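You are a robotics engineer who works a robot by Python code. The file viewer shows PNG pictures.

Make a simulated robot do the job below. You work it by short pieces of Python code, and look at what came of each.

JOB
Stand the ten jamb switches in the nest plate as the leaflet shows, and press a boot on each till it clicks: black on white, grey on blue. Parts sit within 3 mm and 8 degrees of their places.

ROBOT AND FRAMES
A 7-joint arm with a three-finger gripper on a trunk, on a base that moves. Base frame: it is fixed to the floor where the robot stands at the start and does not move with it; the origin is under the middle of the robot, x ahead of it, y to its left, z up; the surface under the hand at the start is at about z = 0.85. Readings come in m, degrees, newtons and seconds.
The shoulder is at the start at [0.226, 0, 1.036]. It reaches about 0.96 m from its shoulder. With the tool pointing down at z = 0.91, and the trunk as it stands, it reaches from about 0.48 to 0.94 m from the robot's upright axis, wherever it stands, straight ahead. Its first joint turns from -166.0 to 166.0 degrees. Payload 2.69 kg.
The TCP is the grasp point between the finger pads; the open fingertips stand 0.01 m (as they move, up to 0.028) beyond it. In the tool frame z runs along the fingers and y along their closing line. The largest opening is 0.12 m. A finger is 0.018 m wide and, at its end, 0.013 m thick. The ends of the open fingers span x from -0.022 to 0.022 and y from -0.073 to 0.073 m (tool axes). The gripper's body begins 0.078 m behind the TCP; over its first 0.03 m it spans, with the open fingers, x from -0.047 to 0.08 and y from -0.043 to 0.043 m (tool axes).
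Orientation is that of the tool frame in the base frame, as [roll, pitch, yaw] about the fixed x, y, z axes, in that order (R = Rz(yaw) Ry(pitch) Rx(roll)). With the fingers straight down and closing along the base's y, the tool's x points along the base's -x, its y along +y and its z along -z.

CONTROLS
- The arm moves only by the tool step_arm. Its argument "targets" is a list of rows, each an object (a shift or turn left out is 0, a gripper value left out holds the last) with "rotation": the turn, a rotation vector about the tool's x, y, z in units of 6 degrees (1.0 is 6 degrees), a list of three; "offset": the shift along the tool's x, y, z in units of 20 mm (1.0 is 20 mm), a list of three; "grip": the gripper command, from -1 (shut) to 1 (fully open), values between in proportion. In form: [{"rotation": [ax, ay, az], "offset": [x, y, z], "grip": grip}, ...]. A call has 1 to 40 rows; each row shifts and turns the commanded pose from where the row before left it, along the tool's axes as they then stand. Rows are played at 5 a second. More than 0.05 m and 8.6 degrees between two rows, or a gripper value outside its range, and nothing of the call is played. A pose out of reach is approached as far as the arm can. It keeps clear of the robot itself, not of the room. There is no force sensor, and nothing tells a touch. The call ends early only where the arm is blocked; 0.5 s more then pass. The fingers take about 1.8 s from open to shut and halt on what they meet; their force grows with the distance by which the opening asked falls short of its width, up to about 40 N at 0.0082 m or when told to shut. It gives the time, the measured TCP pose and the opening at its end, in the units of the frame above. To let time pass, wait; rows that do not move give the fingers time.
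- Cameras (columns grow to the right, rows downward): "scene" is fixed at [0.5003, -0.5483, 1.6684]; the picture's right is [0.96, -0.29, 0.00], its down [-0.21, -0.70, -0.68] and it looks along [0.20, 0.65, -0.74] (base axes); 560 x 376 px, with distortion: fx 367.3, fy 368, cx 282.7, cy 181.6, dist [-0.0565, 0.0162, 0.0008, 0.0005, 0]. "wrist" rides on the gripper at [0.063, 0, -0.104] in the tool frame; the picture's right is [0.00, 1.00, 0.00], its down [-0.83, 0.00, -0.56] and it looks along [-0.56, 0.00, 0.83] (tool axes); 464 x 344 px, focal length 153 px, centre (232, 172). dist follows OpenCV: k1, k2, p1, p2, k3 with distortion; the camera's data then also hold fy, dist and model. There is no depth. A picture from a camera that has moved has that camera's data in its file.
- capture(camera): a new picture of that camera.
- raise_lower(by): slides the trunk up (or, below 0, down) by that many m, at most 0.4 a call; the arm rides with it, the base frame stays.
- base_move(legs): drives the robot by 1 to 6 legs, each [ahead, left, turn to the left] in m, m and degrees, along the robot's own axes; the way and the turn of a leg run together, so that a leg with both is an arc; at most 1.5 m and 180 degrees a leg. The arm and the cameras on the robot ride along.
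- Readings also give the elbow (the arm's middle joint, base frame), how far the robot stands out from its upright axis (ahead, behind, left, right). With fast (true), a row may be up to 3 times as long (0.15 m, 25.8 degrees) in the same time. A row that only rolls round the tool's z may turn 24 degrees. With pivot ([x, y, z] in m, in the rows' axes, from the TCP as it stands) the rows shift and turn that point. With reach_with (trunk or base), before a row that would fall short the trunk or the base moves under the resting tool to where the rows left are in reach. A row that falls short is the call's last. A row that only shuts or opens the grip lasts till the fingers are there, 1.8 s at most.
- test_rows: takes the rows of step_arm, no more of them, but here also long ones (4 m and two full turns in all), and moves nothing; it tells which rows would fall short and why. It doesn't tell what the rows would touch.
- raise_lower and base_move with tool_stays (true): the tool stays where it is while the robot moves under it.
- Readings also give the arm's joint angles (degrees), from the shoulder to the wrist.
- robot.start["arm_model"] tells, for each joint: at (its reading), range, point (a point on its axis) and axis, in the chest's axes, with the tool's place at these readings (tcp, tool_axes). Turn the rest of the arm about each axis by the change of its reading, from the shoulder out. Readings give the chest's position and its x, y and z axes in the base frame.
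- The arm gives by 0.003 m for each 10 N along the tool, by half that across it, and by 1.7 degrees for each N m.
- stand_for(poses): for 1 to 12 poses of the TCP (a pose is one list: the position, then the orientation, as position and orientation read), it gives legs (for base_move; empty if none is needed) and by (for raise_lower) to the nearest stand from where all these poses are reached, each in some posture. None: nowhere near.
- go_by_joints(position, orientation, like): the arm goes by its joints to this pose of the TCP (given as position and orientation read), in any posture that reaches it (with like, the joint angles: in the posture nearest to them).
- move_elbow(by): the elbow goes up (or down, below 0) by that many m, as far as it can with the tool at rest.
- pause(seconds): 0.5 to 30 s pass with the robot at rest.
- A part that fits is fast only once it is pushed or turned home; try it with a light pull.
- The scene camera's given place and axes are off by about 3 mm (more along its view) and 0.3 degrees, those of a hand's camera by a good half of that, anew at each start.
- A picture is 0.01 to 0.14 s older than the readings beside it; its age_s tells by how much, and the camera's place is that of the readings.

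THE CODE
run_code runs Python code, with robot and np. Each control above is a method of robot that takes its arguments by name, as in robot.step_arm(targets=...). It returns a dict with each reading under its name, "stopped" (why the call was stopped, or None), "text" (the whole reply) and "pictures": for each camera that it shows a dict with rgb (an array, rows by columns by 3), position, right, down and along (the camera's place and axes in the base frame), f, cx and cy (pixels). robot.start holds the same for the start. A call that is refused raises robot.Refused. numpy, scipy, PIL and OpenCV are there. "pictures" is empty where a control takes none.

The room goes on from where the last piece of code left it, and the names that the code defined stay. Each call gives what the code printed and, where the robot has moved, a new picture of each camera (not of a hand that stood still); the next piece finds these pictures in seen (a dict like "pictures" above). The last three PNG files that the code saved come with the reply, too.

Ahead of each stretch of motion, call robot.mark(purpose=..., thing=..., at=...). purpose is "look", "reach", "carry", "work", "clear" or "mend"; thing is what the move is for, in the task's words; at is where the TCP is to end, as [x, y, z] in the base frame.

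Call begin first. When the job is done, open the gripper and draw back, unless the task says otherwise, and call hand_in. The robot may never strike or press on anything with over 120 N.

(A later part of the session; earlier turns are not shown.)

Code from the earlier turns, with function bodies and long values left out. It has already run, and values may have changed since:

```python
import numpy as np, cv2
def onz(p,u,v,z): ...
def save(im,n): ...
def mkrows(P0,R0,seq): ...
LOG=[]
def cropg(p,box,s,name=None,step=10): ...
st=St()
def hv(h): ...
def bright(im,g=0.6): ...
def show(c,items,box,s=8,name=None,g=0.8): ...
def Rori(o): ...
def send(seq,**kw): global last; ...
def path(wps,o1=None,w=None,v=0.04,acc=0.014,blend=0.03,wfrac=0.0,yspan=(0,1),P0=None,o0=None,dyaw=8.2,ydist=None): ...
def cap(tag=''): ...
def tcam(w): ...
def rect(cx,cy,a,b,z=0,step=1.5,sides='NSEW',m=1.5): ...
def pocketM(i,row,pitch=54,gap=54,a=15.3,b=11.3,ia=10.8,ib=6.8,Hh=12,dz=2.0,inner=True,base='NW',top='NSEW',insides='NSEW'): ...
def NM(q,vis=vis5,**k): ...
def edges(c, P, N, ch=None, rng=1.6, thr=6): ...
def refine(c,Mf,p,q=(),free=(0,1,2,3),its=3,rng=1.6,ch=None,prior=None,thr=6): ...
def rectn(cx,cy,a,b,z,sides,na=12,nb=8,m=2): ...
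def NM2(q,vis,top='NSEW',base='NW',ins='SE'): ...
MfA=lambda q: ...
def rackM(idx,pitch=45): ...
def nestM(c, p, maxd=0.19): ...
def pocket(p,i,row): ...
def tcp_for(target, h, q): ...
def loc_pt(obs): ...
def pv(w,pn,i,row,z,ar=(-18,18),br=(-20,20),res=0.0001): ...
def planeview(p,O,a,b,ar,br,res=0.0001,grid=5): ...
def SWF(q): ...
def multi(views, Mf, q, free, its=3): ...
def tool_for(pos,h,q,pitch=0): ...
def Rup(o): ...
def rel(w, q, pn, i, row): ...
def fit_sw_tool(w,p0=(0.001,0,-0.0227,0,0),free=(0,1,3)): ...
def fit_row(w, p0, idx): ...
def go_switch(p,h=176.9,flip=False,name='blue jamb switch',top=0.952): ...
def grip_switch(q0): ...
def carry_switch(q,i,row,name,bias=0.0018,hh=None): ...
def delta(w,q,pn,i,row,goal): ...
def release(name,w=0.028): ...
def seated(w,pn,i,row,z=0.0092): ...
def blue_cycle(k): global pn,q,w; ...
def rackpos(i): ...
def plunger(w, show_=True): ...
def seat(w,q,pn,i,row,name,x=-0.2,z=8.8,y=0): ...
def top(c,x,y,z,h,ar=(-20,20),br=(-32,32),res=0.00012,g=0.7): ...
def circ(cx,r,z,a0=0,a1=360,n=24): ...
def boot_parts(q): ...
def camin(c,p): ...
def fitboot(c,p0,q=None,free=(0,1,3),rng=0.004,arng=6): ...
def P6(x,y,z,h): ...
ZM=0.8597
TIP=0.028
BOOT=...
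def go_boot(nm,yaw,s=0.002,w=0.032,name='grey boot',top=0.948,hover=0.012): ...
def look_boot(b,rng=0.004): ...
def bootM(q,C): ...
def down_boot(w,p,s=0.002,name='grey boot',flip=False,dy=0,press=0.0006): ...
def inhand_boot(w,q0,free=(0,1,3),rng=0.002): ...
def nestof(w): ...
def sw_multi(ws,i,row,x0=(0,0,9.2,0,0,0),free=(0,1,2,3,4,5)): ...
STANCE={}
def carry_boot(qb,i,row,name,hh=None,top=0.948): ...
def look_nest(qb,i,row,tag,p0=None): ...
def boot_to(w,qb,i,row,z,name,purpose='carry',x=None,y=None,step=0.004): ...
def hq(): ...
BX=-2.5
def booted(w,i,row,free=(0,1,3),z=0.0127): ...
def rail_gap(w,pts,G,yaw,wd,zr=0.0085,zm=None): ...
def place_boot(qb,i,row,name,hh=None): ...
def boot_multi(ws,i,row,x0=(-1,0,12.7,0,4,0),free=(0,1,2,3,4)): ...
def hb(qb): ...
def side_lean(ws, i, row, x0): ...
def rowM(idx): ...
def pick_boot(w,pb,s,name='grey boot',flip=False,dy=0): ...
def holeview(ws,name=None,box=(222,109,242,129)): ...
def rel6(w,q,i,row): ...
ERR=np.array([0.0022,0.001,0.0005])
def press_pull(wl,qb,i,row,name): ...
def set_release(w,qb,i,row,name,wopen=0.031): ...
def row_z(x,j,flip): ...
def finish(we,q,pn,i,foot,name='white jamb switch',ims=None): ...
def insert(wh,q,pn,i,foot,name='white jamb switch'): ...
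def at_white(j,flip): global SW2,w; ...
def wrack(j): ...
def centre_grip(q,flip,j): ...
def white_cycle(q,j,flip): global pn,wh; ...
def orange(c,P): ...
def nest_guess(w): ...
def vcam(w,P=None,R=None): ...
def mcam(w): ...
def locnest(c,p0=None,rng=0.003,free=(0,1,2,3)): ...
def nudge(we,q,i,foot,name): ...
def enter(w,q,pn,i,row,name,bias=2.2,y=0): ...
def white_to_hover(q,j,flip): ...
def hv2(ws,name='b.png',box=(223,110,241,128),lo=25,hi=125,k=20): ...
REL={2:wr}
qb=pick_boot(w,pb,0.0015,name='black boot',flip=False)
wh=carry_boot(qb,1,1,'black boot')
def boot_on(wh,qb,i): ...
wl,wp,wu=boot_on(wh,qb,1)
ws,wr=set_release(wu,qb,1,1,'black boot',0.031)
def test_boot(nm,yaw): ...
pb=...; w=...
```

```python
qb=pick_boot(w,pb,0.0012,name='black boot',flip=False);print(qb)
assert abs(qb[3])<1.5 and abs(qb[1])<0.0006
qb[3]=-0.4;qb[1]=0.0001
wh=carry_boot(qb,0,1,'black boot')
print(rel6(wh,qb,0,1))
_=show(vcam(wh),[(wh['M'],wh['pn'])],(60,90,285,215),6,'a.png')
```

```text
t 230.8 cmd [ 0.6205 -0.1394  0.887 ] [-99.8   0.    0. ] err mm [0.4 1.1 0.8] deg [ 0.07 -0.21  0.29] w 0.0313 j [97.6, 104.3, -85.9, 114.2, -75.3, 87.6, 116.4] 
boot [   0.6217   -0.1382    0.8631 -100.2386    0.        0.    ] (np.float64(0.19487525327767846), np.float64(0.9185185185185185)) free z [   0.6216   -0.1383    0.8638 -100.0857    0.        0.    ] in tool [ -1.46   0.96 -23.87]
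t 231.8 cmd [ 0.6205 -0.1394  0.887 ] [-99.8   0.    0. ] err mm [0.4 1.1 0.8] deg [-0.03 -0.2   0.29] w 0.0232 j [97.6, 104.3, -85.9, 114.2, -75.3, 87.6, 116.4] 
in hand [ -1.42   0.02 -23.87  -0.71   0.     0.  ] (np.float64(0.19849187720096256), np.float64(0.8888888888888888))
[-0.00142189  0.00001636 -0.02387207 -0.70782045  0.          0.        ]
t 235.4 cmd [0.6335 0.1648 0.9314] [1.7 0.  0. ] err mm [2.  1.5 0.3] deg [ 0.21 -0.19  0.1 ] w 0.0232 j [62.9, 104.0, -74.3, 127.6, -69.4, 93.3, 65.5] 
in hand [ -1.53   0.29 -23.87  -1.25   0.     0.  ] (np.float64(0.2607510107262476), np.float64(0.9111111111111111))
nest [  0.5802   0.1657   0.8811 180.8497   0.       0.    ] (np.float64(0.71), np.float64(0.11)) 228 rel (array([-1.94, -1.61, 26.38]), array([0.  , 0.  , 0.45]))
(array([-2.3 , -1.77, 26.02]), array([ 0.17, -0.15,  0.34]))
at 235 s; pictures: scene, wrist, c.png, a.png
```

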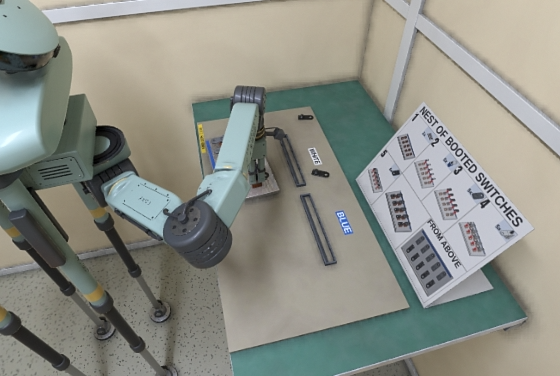

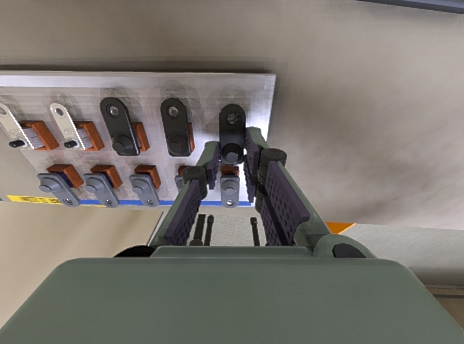

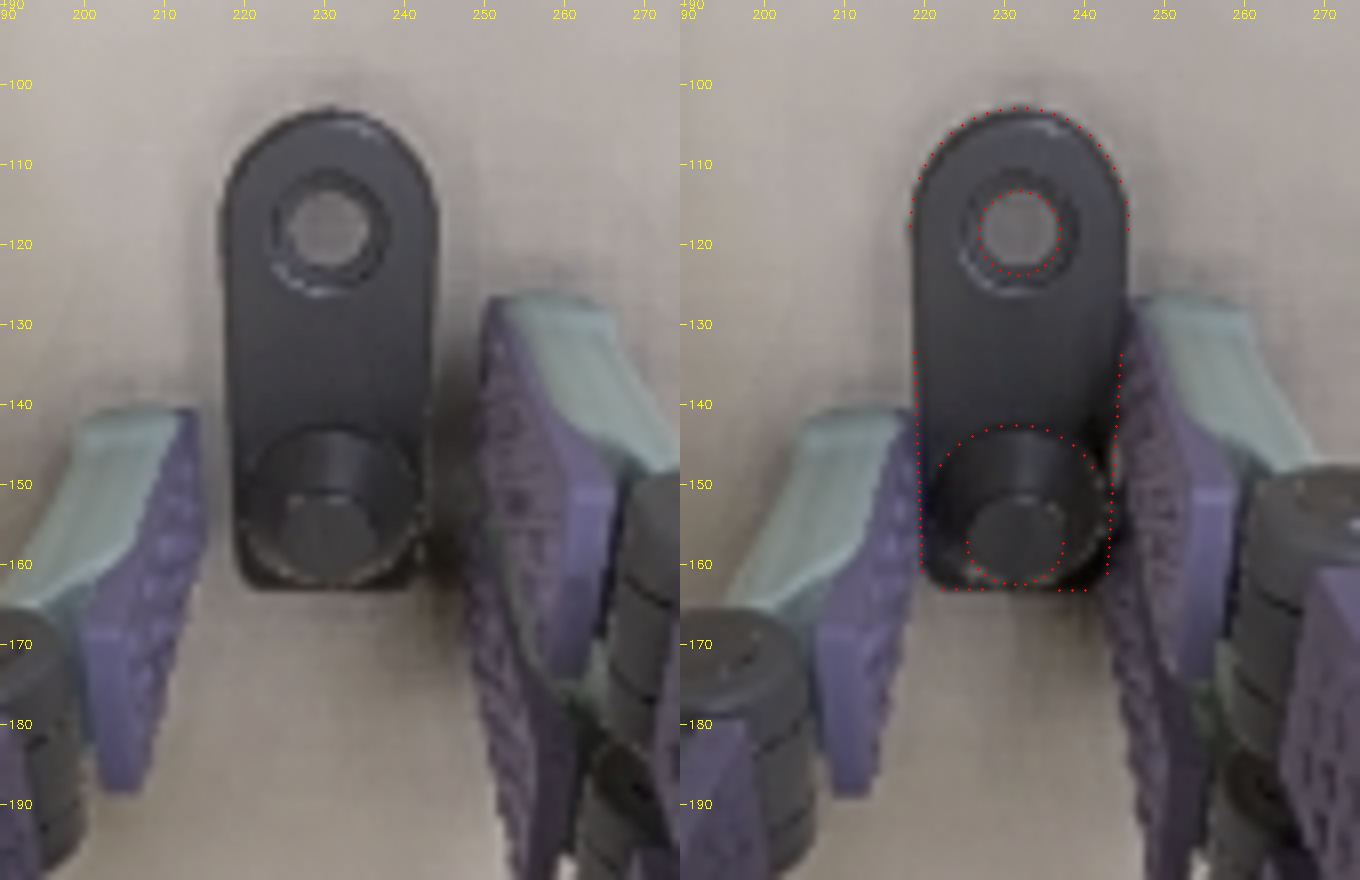

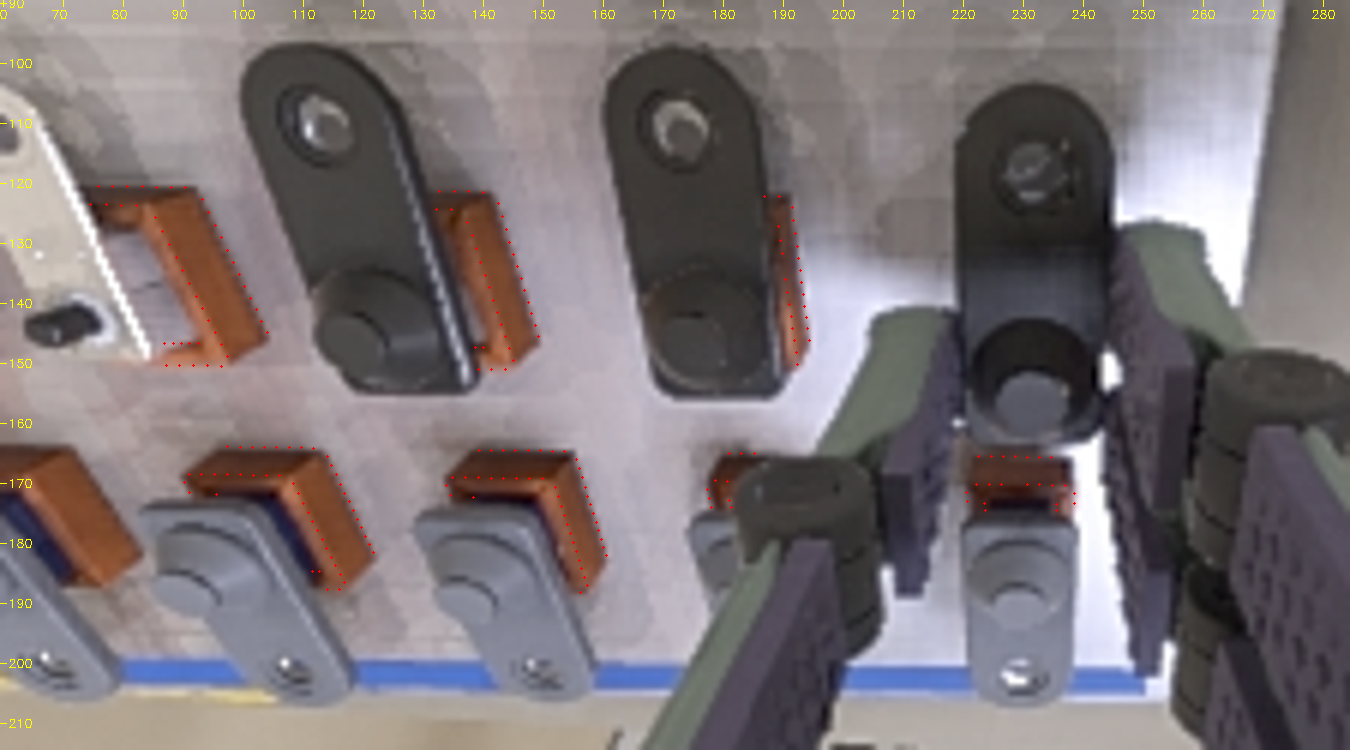

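```python
def boot_on(wh,qb,i,y=None):
    sx=STANCE[(i,1)]
    boot_to(wh,qb,i,1,16.6,'black boot',x=BX+0.5*max(0,sx[4])*0.3,y=y)
    wl=look_nest(qb,i,1,'blow');r_=rel(wl,qb,wl['pn'],i,1)[0]
    assert abs(r_[0]-BX)<2.3 and abs(r_[1])<1.8 and r_[2]<18.5,r_
    wp,wu=press_pull(wl,qb,i,1,'black boot')
    b=hb(qb);hv2([wl,wp,wu],box=(b[0]+1,b[1]+1,b[2]-1,b[3]-1));return wl,wp,wu
wl,wp,wu=boot_on(wh,qb,0,y=-0.9)
```

```text
t 236.6 cmd [0.6329 0.1655 0.9216] [1.3 0.  0. ] err mm [ 2.9  2.6 -0.6] deg [ 0.   -0.2  -0.05] w 0.0232 j [62.7, 103.5, -75.6, 128.2, -70.6, 92.4, 66.3] 
in hand [ -1.6    0.24 -23.87  -1.12   0.     0.  ] (np.float64(0.20707699571553198), np.float64(0.8888888888888888))
nest [  0.5802   0.1652   0.8815 181.0336   0.       0.    ] (np.float64(0.7), np.float64(0.11)) 235 rel (array([-2.51, -0.54, 16.27]), array([ 0.  ,  0.  , -0.18]))
t 237.8 cmd [0.6329 0.166  0.9115] [1.4 0.  0. ] err mm [2.1 1.6 7.5] deg [ 0.31 -0.29 -0.23] w 0.0232 j [62.7, 103.4, -76.1, 128.4, -71.1, 92.0, 66.4] 
in hand [ -1.49   0.31 -23.87  -1.28   0.     0.  ] (np.float64(0.210618410143552), np.float64(0.9037037037037037))
nest [  0.5795   0.1653   0.8736 181.0824   0.       0.    ] (np.float64(0.69), np.float64(0.11)) 231 rel (array([-1.78, -0.22, 14.01]), array([ 0.  ,  0.  , -0.05]))
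(array([-2.44, -0.21, 13.3 ]), array([ 0.27, -0.3 , -0.25]))
t 238.7 cmd [0.6329 0.166  0.9224] [1.4 0.  0. ] err mm [2.2 0.6 1.2] deg [ 0.   -0.2  -0.13] w 0.0232 j [62.7, 103.7, -75.5, 128.1, -70.3, 92.4, 66.3] 
in hand [ -1.51   0.29 -23.87  -1.29   0.     0.  ] (np.float64(0.20172487735579453), np.float64(0.9111111111111111))
nest [  0.5799   0.165    0.8811 181.2261   0.       0.    ] (np.float64(0.69), np.float64(0.17)) 229 rel (array([-2.13, -0.06, 17.48]), array([ 0. ,  0. , -0.2]))
at 239 s; pictures: scene, wrist, a.png, b.png
```

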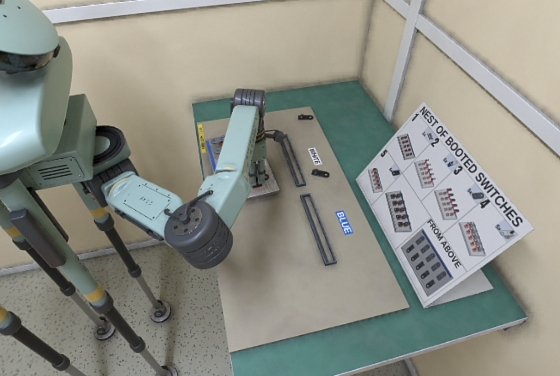

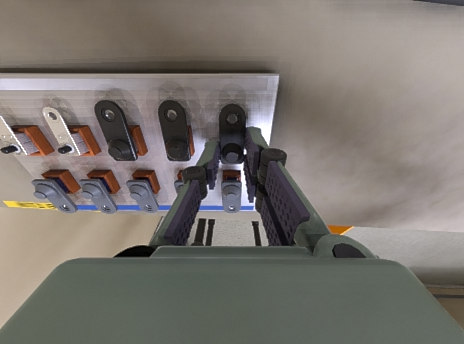

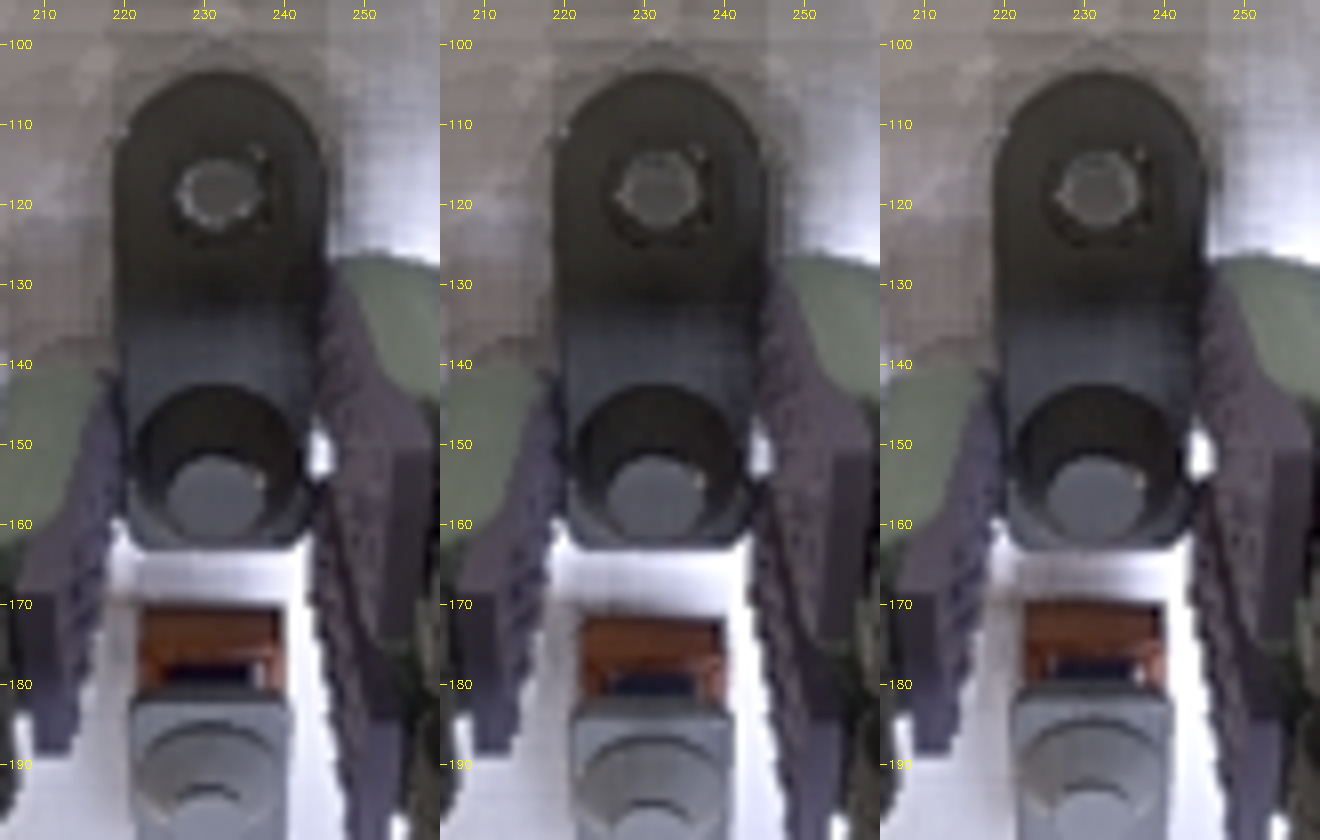

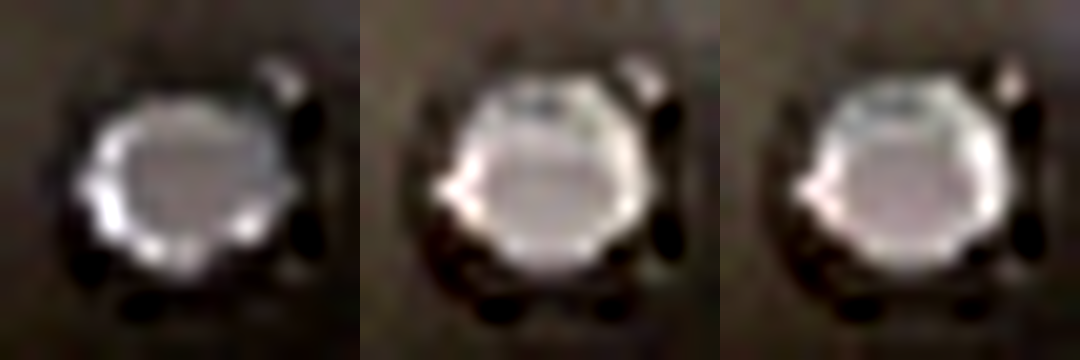

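```python
ws,wr=set_release(wu,qb,0,1,'black boot',0.031);REL[0]=wr
save(bright(cropg(wr,(80,85,280,200),6),0.7),'c.png')
if test_boot('K4',-33.4):
    w,pb=go_boot('K4',-33.4,s=0.002,w=0.032,name='black boot')
```

```text
t 239.5 cmd [0.6324 0.166  0.9165] [1.4 0.  0. ] err mm [2.7 0.4 3.9] deg [ 0.11 -0.4  -0.13] w 0.0232 j [62.9, 103.5, -75.8, 128.6, -71.0, 91.9, 66.5] 
in hand [ -1.47   0.26 -23.87  -1.19   0.     0.  ] (np.float64(0.22826321241232972), np.float64(0.9185185185185185))
nest [  0.579    0.1656   0.8781 181.1023   0.       0.    ] (np.float64(0.71), np.float64(0.19)) 231 rel (array([-1.85, -0.49, 14.59]), array([ 0.  ,  0.  , -0.07]))
Traceback (most recent call last):
  File "code114", line 1, in <module>
    ws,wr=set_release(wu,qb,0,1,'black boot',0.031);REL[0]=wr
          ~~~~~~~~~~~^^^^^^^^^^^^^^^^^^^^^^^^^^^^^^
  File "code67", line 5, in set_release
    ws=look_nest(qb,i,row,'bset');assert rel(ws,qb,ws['pn'],i,row)[0][2]<14.3
                                         ^^^^^^^^^^^^^^^^^^^^^^^^^^^^^^^^^^^^
AssertionError
at 240 s; pictures: scene, wrist
```

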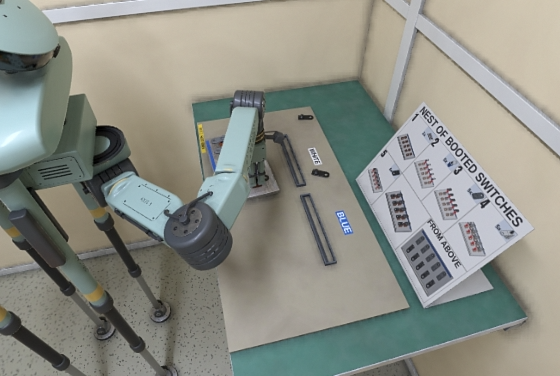

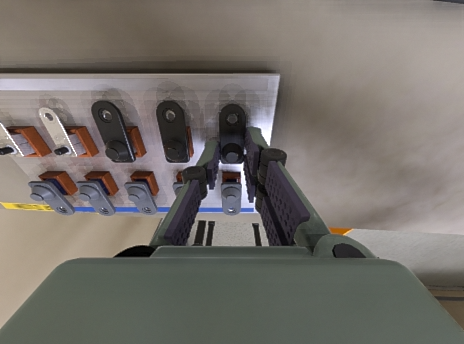

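```python
ws=LOG[-1];print(ws['tag'],rel6(ws,qb,0,1))
print([(x['tag'],rel6(x,qb,0,1)[0][2]) for x in (wl,wp,wu,ws)])
b=hb(qb);hv2([wl,wp,wu,ws],box=(b[0]+1,b[1]+1,b[2]-1,b[3]-1))
```

```text
bset (array([-3.29, -0.45, 13.7 ]), array([ 0.34, -0.74, -0.52]))
[('blow', np.float64(15.88)), ('bpress', np.float64(13.3)), ('bpull', np.float64(16.8)), ('bset', np.float64(13.7))]
at 240 s; pictures: b.png
```

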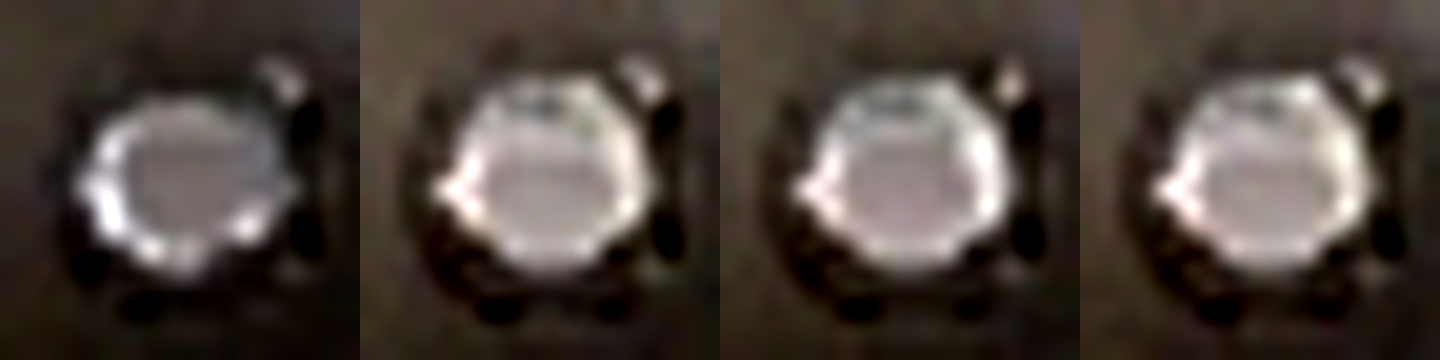

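```python
robot.mark(purpose='clear',thing='black boot',at=st.P.tolist());send([(st.P,st.o,0.031)])
wr=cap('brel');REL[0]=wr
save(bright(cropg(wr,(80,85,280,200),6),0.7),'c.png')
if test_boot('K4',-33.4):
    w,pb=go_boot('K4',-33.4,s=0.002,w=0.032,name='black boot')
```

```text
t 240.3 cmd [0.6324 0.166  0.9165] [1.4 0.  0. ] err mm [0.9 2.5 1.4] deg [ 0.3  -0.09 -0.23] w 0.0312 j [62.8, 103.3, -76.1, 128.5, -70.8, 91.9, 66.5] 
every row is in reach
t 242.5 cmd [0.8258 0.1737 0.8992] [-33.4   0.    0. ] err mm [1.3 1.8 1.1] deg [-0.08  0.06 -0.  ] w 0.0312 j [42.1, 104.5, -89.9, 89.6, -75.5, 90.3, 80.9] 
boot [  0.8251   0.1741   0.8632 -33.781    0.       0.    ] (np.float64(0.20192007163697548), np.float64(0.9632352941176471)) free z [  0.8248   0.1743   0.8613 -33.8896   0.       0.    ] in tool [ -0.8   -0.05 -35.98]
at 243 s; pictures: scene, wrist, c.png, a.png
```

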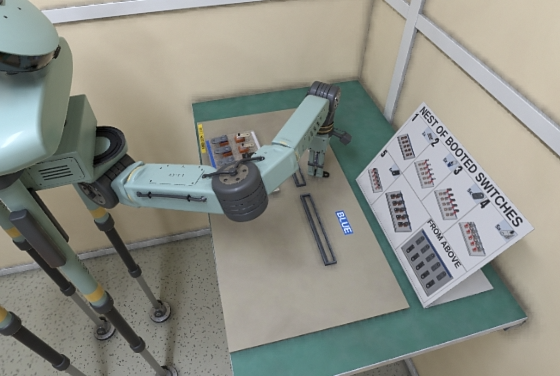

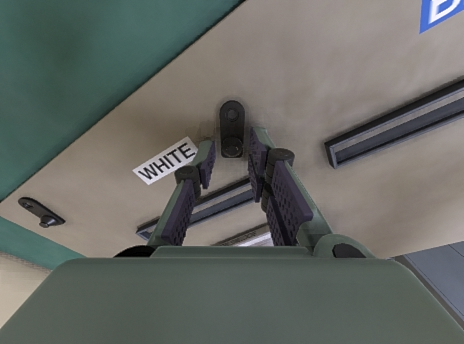

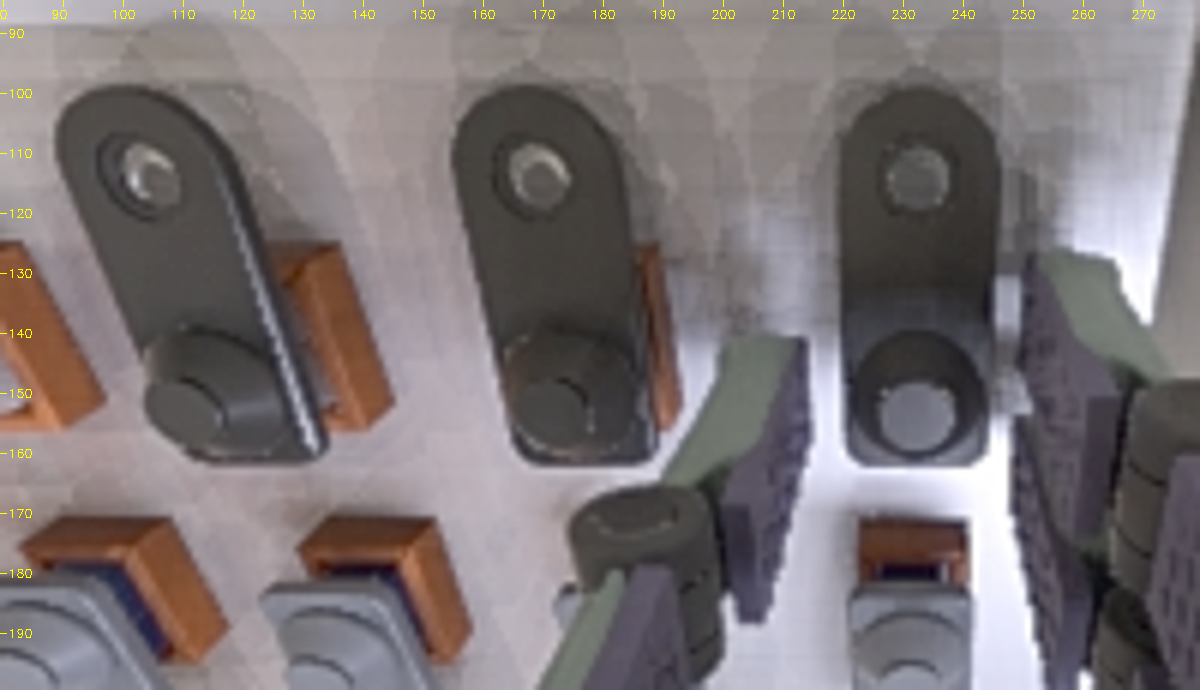

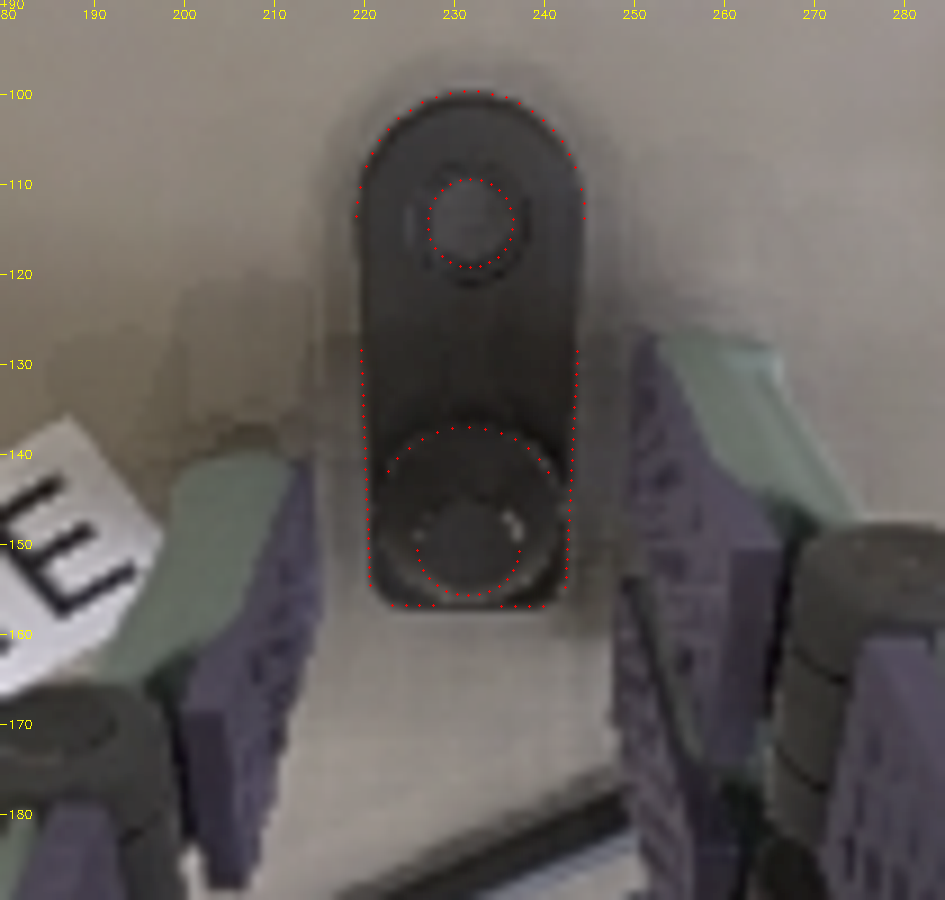

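```python
c=vcam(w)
for z in (0.8597,0.872):
    A=[Rup(st.o).inv().apply(onz(c,u,v,z)-st.P)*1000 for u,v in ((222,187.5),(247,175.3))];print(np.round(A,1))
A=np.array(A)[:,:2];t=(A[1]-A[0])/np.linalg.norm(A[1]-A[0]);n=np.array([-t[1],t[0]]);n*=np.sign(n@-A[0])
gap=n@(np.array([-22,-29])-A[0]);print('gap',gap)
assert gap>4
qb=pick_boot(w,pb,0.0015,name='black boot',flip=False);print(qb)
assert abs(qb[3])<1.5 and abs(qb[1])<0.0006
qb[3]=-0.4;qb[1]=0.0001
wh=carry_boot(qb,3,1,'black boot')
print(rel6(wh,qb,3,1))
_=show(vcam(wh),[(wh['M'],wh['pn'])],(150,90,375,215),6,'a.png')
```

```text
[[-55.7  12.1 -39.5]
 [-37.6 -17.2 -39.5]]
[[-45.5  11.1 -27.2]
 [-29.  -15.7 -27.2]]
gap -1.0328375163434909
Traceback (most recent call last):
  File "code117", line 6, in <module>
    assert gap>4
           ^^^^^
AssertionError
at 243 s; pictures: none, as the robot has not moved
```

```python
qb=pick_boot(w,pb,0.0018,name='black boot',flip=False);print(qb)
assert abs(qb[3])<1.5 and abs(qb[1])<0.0006
qb[3]=-0.4;qb[1]=0.0001
wh=carry_boot(qb,3,1,'black boot')
print(rel6(wh,qb,3,1))
_=show(vcam(wh),[(wh['M'],wh['pn'])],(150,90,375,215),6,'a.png')
```

```text
t 243.8 cmd [0.8266 0.1731 0.8869] [-33.8   0.    0. ] err mm [1.8 1.6 1.6] deg [-0.03  0.14 -0.12] w 0.0312 j [42.2, 103.7, -90.9, 89.9, -76.3, 89.3, 81.4] 
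boot [  0.8246   0.1746   0.8628 -33.444    0.       0.    ] (np.float64(0.20156699138854123), np.float64(0.8666666666666667)) free z [  0.8246   0.1746   0.863  -33.3827   0.       0.    ] in tool [ -2.47   0.18 -24.16]
t 244.7 cmd [0.8266 0.1731 0.8869] [-33.8   0.    0. ] err mm [1.7 1.7 1.7] deg [-0.03  0.14 -0.12] w 0.0231 j [42.2, 103.7, -90.8, 89.9, -76.3, 89.3, 81.4] 
in hand [ -2.35  -0.05 -24.16  -0.17   0.     0.  ] (np.float64(0.195076709288785), np.float64(0.8955223880597015))
[-0.00234799 -0.00004631 -0.02416494 -0.17269264  0.          0.        ]
t 247.2 cmd [0.6309 0.3223 0.9317] [1.6 0.  0. ] err mm [-0.4  3.2  0.9] deg [ 0.31 -0.19  0.1 ] w 0.0231 j [36.5, 108.8, -79.3, 120.3, -68.5, 89.1, 83.9] 
in hand [ -2.46   0.29 -24.16  -0.84   0.     0.  ] (np.float64(0.21269547182857618), np.float64(0.9104477611940298))
nest [  0.5811   0.1624   0.8829 181.0743   0.       0.    ] (np.float64(0.62), np.float64(0.13)) 184 rel (array([-3.37,  1.5 , 24.6 ]), array([0.  , 0.  , 0.13]))
(array([-3.15,  1.29, 25.14]), array([0.27, 0.07, 0.01]))
at 247 s; pictures: scene, wrist, c.png, a.png
```

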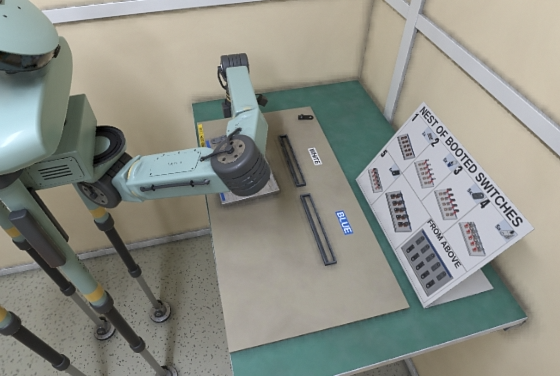

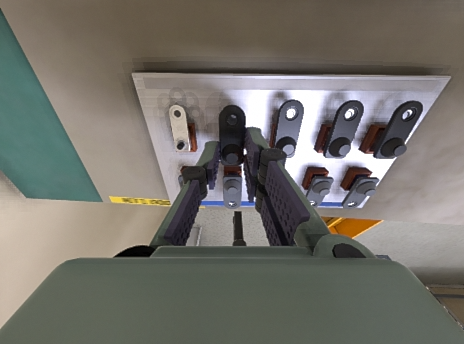

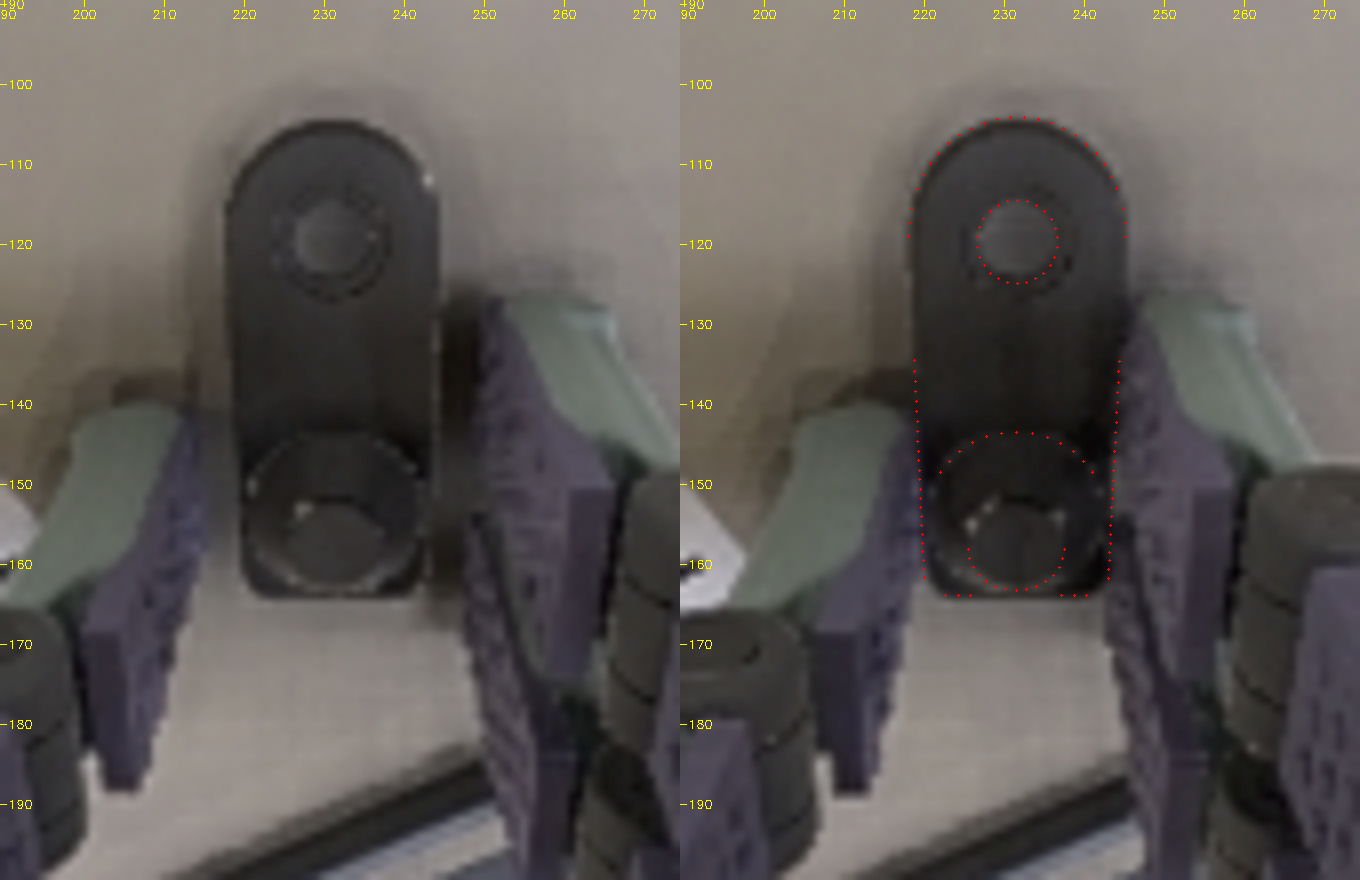

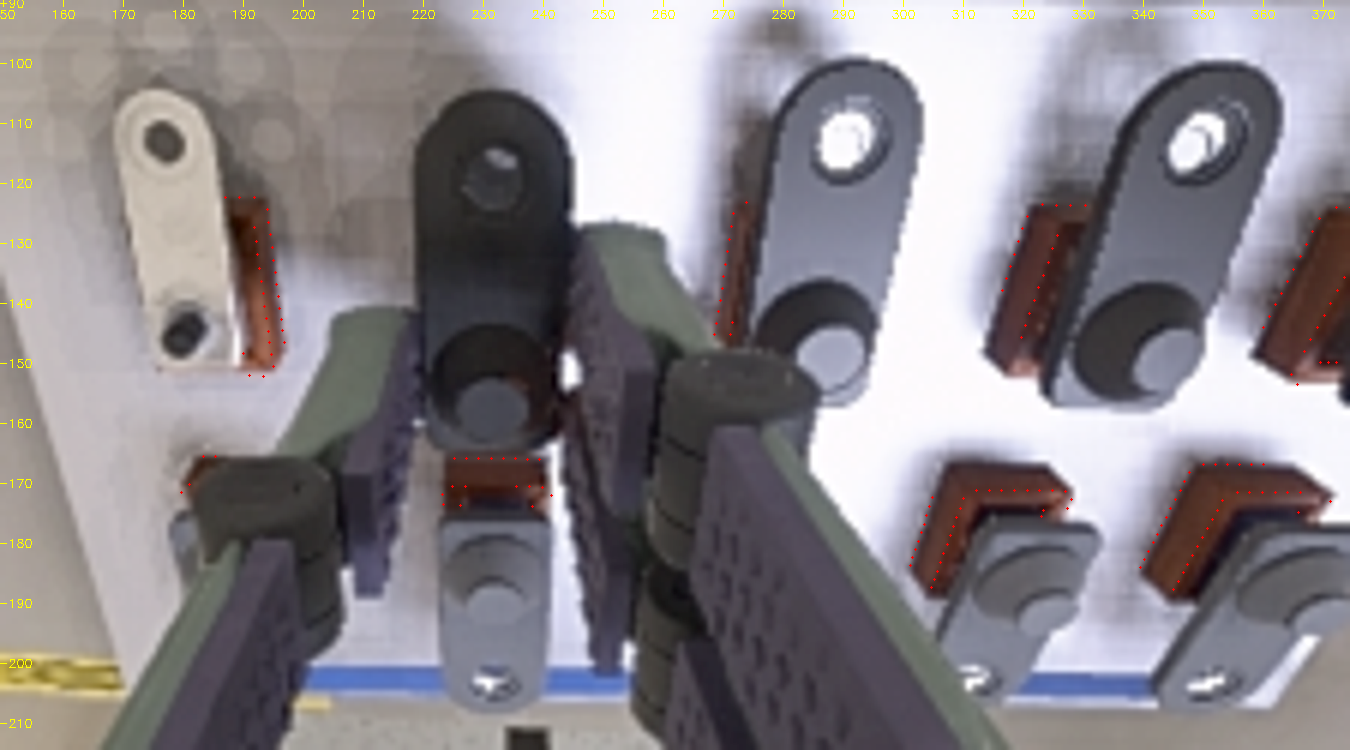

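```python
wl,wp,wu=boot_on(wh,qb,3,y=0.1)
```

```text
t 248.1 cmd [0.6324 0.3209 0.9237] [1.4 0.  0. ] err mm [0.5 1.3 1.2] deg [ 0.3  -0.09  0.23] w 0.0231 j [36.7, 108.3, -80.3, 120.6, -69.4, 88.5, 83.6] 
in hand [ -2.52   0.34 -24.16  -0.93   0.     0.  ] (np.float64(0.20104280323734006), np.float64(0.9253731343283582))
nest [  0.5799   0.1632   0.8832 180.8669   0.       0.    ] (np.float64(0.62), np.float64(0.19)) 193 rel (array([-1.25, -0.54, 16.31]), array([0. , 0. , 0.1]))
t 249.4 cmd [0.6312 0.3213 0.9136] [1.2 0.  0. ] err mm [0.7 1.4 5.6] deg [ 0.5  -0.09 -0.07] w 0.0231 j [36.8, 108.1, -80.8, 121.1, -70.0, 87.8, 84.4] 
in hand [ -2.39   0.17 -24.16  -0.8    0.     0.  ] (np.float64(0.22031703560295596), np.float64(0.9253731343283582))
nest [  0.5805   0.1628   0.8778 181.134    0.       0.    ] (np.float64(0.58), np.float64(0.2)) 186 rel (array([-2.33,  0.06, 11.55]), array([ 0.  ,  0.  , -0.36]))
(array([-2.12, -0.4 , 12.4 ]), array([ 0.48, -0.18, -0.51]))
t 250.3 cmd [0.6312 0.3213 0.9245] [1.2 0.  0. ] err mm [2.1 2.5 0.7] deg [ 0.3   0.01 -0.07] w 0.0231 j [36.7, 108.6, -80.1, 120.6, -69.1, 88.5, 84.1] 
in hand [ -2.44   0.34 -24.16  -1.02   0.     0.  ] (np.float64(0.21701902573317103), np.float64(0.9407407407407408))
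nest [  0.5799   0.1629   0.8823 181.1408   0.       0.    ] (np.float64(0.66), np.float64(0.2)) 188 rel (array([-1.69, -0.11, 18.01]), array([ 0.  ,  0.  , -0.37]))
at 250 s; pictures: scene, wrist, a.png, b.png
```

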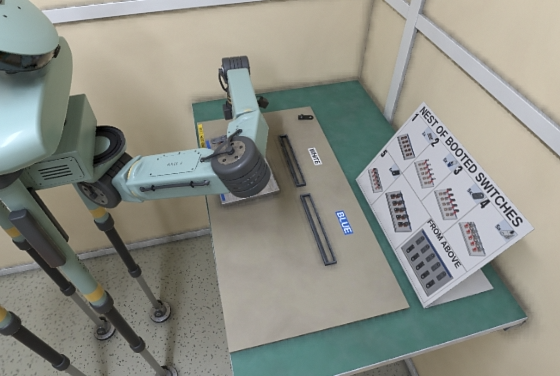

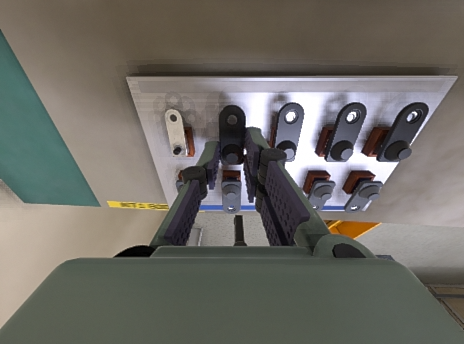

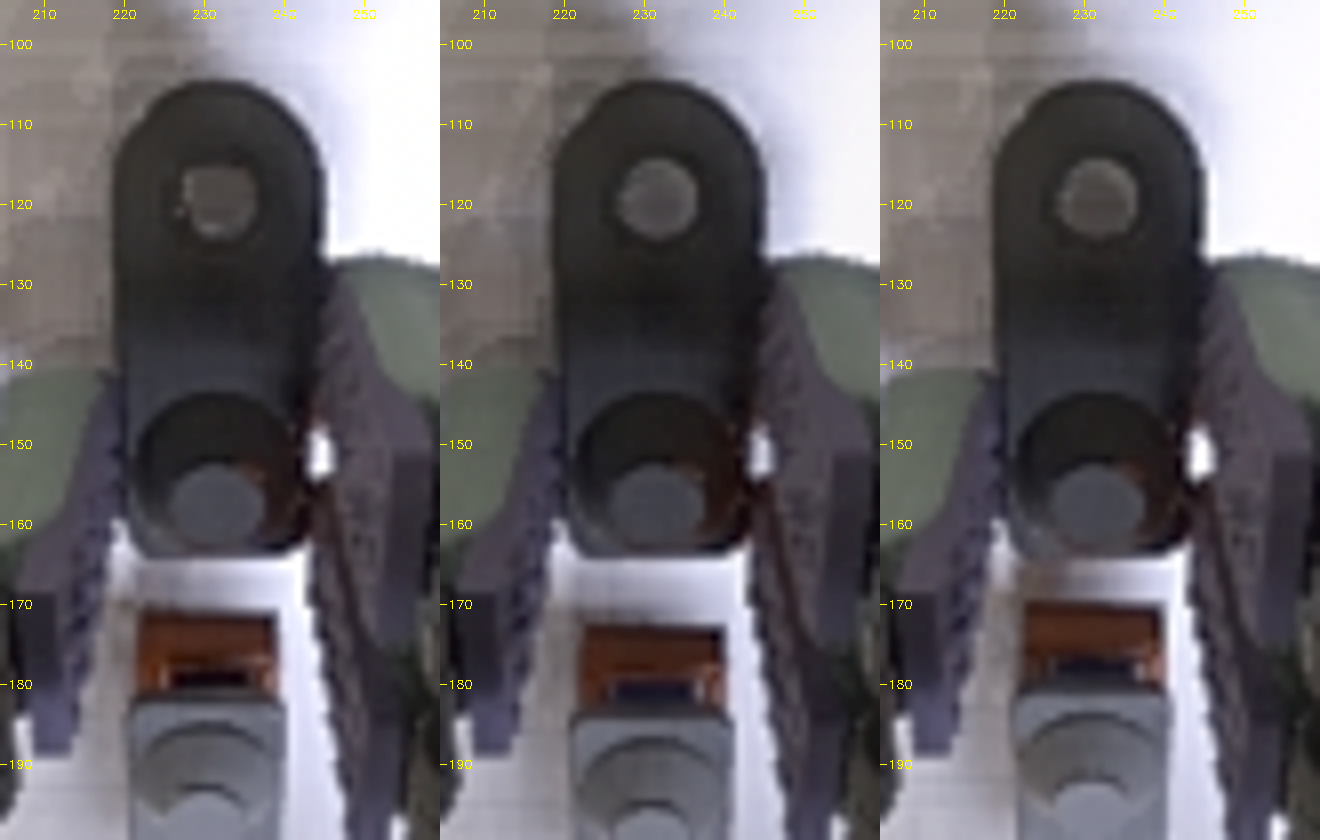

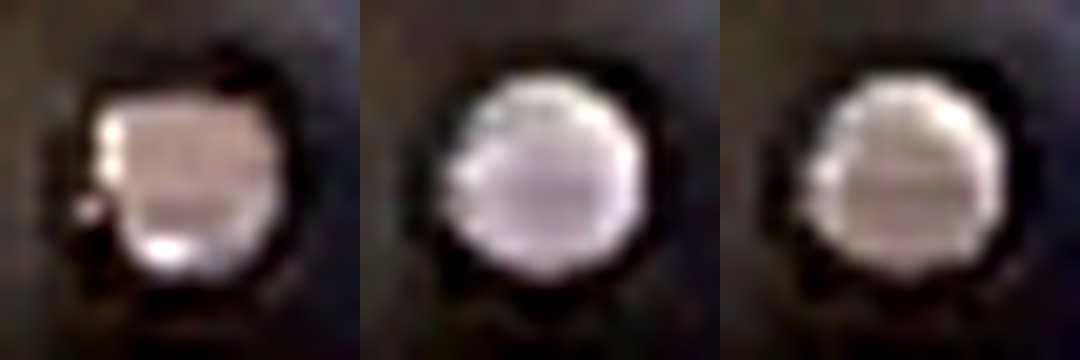

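```python
ws,wr=set_release(wu,qb,3,1,'black boot',0.031);REL[3]=wr
save(bright(cropg(wr,(150,85,350,200),6),0.7),'c.png')
if test_boot('K5',-15.0):
    w,pb=go_boot('K5',-15.0,s=0.002,w=0.032,name='black boot')
```

```text
t 251.0 cmd [0.6302 0.3213 0.918 ] [1.2 0.  0. ] err mm [0.9 2.  1.5] deg [ 0.4   0.01 -0.07] w 0.0231 j [36.7, 108.2, -80.8, 121.1, -69.8, 87.9, 84.4] 
in hand [ -2.38   0.2  -24.16  -0.8    0.     0.  ] (np.float64(0.202564662178648), np.float64(0.9328358208955224))
nest [  0.5801   0.1629   0.8819 181.1337   0.       0.    ] (np.float64(0.58), np.float64(0.21)) 200 rel (array([-2.96, -0.05, 11.99]), array([ 0.  ,  0.  , -0.36]))
t 252.0 cmd [0.6302 0.3213 0.918 ] [1.2 0.  0. ] err mm [2.2 1.  1.3] deg [ 0.3   0.11 -0.07] w 0.031 j [36.7, 108.2, -81.0, 121.0, -69.8, 87.9, 84.4] 
every row is in reach
t 254.7 cmd [0.8721 0.4485 0.8992] [-15.   0.   0.] err mm [1.5 1.7 1.9] deg [ 0.07 -0.12  0.1 ] w 0.031 j [-1.2, 102.3, -95.8, 52.0, -76.9, 92.8, 67.8] 
boot [  0.8712   0.4474   0.8624 -15.5639   0.       0.    ] (np.float64(0.19849871449066442), np.float64(0.8832116788321168)) free z [  0.8709   0.4474   0.8608 -15.5337   0.       0.    ] in tool [ -0.61  -1.34 -36.79]
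at 255 s; pictures: scene, wrist, c.png, a.png
```

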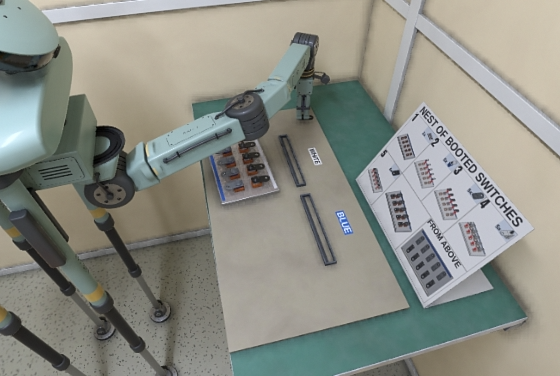

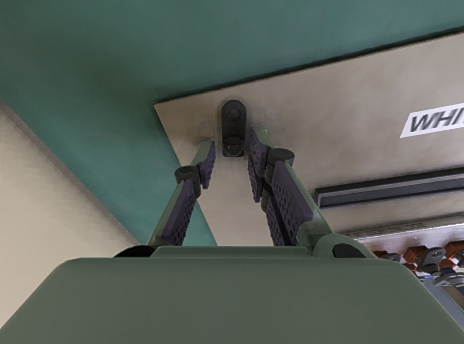

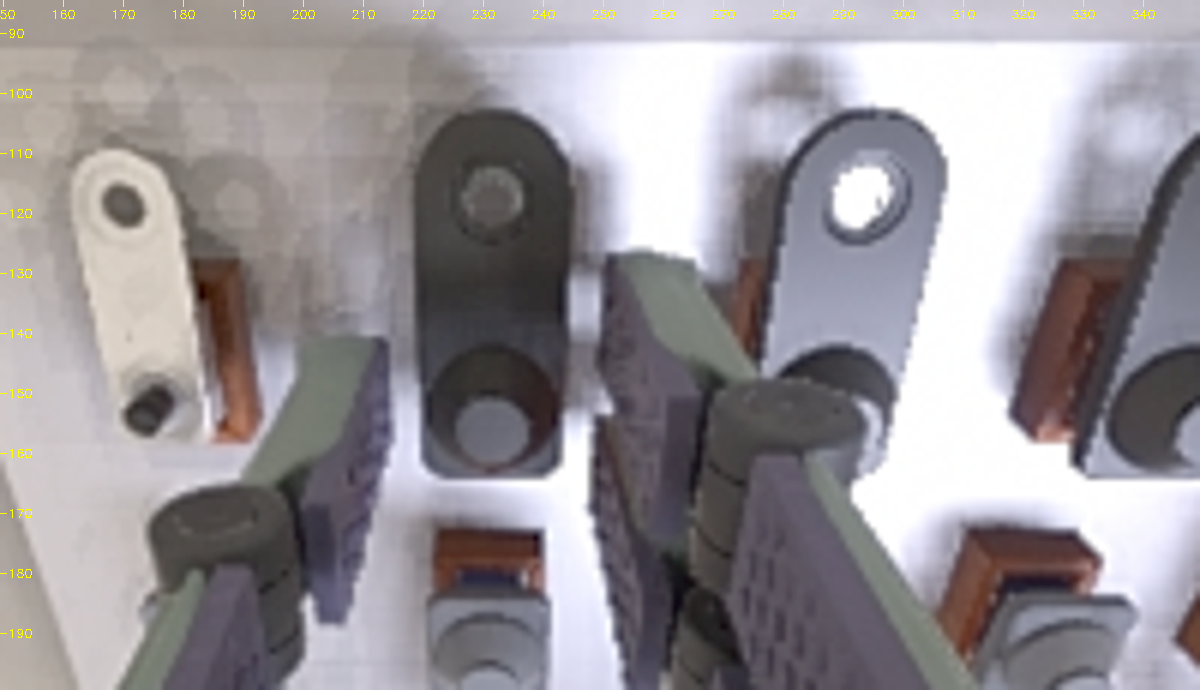

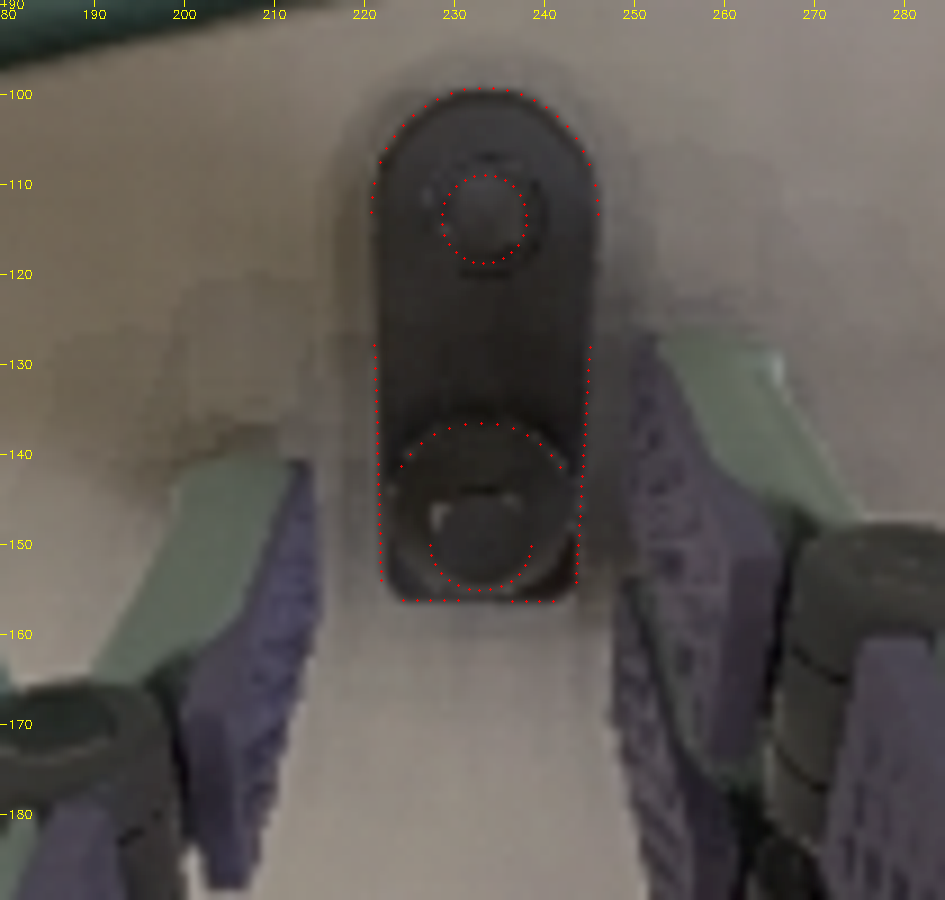

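```python
qb=pick_boot(w,pb,0.0012,name='black boot',flip=False);print(qb)
assert abs(qb[3])<1.5 and abs(qb[1])<0.0006
qb[3]=-0.4;qb[1]=0.0001
wh=carry_boot(qb,4,1,'black boot')
print(rel6(wh,qb,4,1))
_=show(vcam(wh),[(wh['M'],wh['pn'])],(190,90,415,215),6,'a.png')
```

```text
t 255.7 cmd [0.8723 0.447  0.8861] [-15.6   0.    0. ] err mm [2.1 1.5 2.2] deg [-0.05 -0.19 -0.14] w 0.031 j [-0.8, 101.4, -96.3, 52.8, -77.3, 91.7, 68.9] 
boot [  0.8705   0.4473   0.8621 -15.1382   0.       0.    ] (np.float64(0.19554077770361245), np.float64(0.8880597014925373)) free z [  0.8703   0.4474   0.8607 -15.3704   0.       0.    ] in tool [ -1.82  -0.29 -24.  ]
t 256.7 cmd [0.8723 0.447  0.8861] [-15.6   0.    0. ] err mm [2.2 1.5 2.2] deg [-0.05 -0.19 -0.14] w 0.0233 j [-0.8, 101.4, -96.3, 52.8, -77.3, 91.7, 68.9] 
in hand [ -1.93  -0.1  -24.    -0.26   0.     0.  ] (np.float64(0.20704710682115252), np.float64(0.8888888888888888))
[-0.00192932 -0.00009762 -0.02399863 -0.25764472  0.          0.        ]
t 259.3 cmd [0.6293 0.3748 0.9315] [1.7 0.  0. ] err mm [ 1.3  1.4 -0.7] deg [-0.1  0.1  0. ] w 0.0233 j [27.3, 109.8, -81.8, 115.2, -68.6, 88.8, 87.3] 
Traceback (most recent call last):
  File "code121", line 4, in <module>
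    wh=carry_boot(qb,4,1,'black boot')
  File "code45", line 9, in carry_boot
    return look_nest(qb,i,row,'bhover')
  File "code45", line 13, in look_nest
    pn,M,s=locnest(vcam(w),p0,0.003);w['pn']=pn;w['M']=M
           ~~~~~~~^^^^^^^^^^^^^^^^^^
  File "code77", line 12, in locnest
    assert len(M)>170 and k/len(M)>0.5 and np.abs(pn[:3]-g[:3]).max()<0.0035 and abs(pn[3]-181.3)<0.5,(pn,g,s,len(M),k)
           ^^^^^^^^^^^^^^^^^^^^^^^^^^^^^^^^^^^^^^^^^^^^^^^^^^^^^^^^^^^^^^^^^^^^^^^^^^^^^^^^^^^^^^^^^^
AssertionError: (array([  0.57961066,   0.1632441 ,   0.8834576 , 181.27021274,   0.        ,   0.        ]), array([  0.58110205,   0.16295817,   0.88375376, 181.3       ,   0.        ,   0.        ]), (np.float64(0.11156130736950343), np.float64(0.834319526627219)), 168, np.int64(120))
at 259 s; pictures: scene, wrist, a.png, c.png
```

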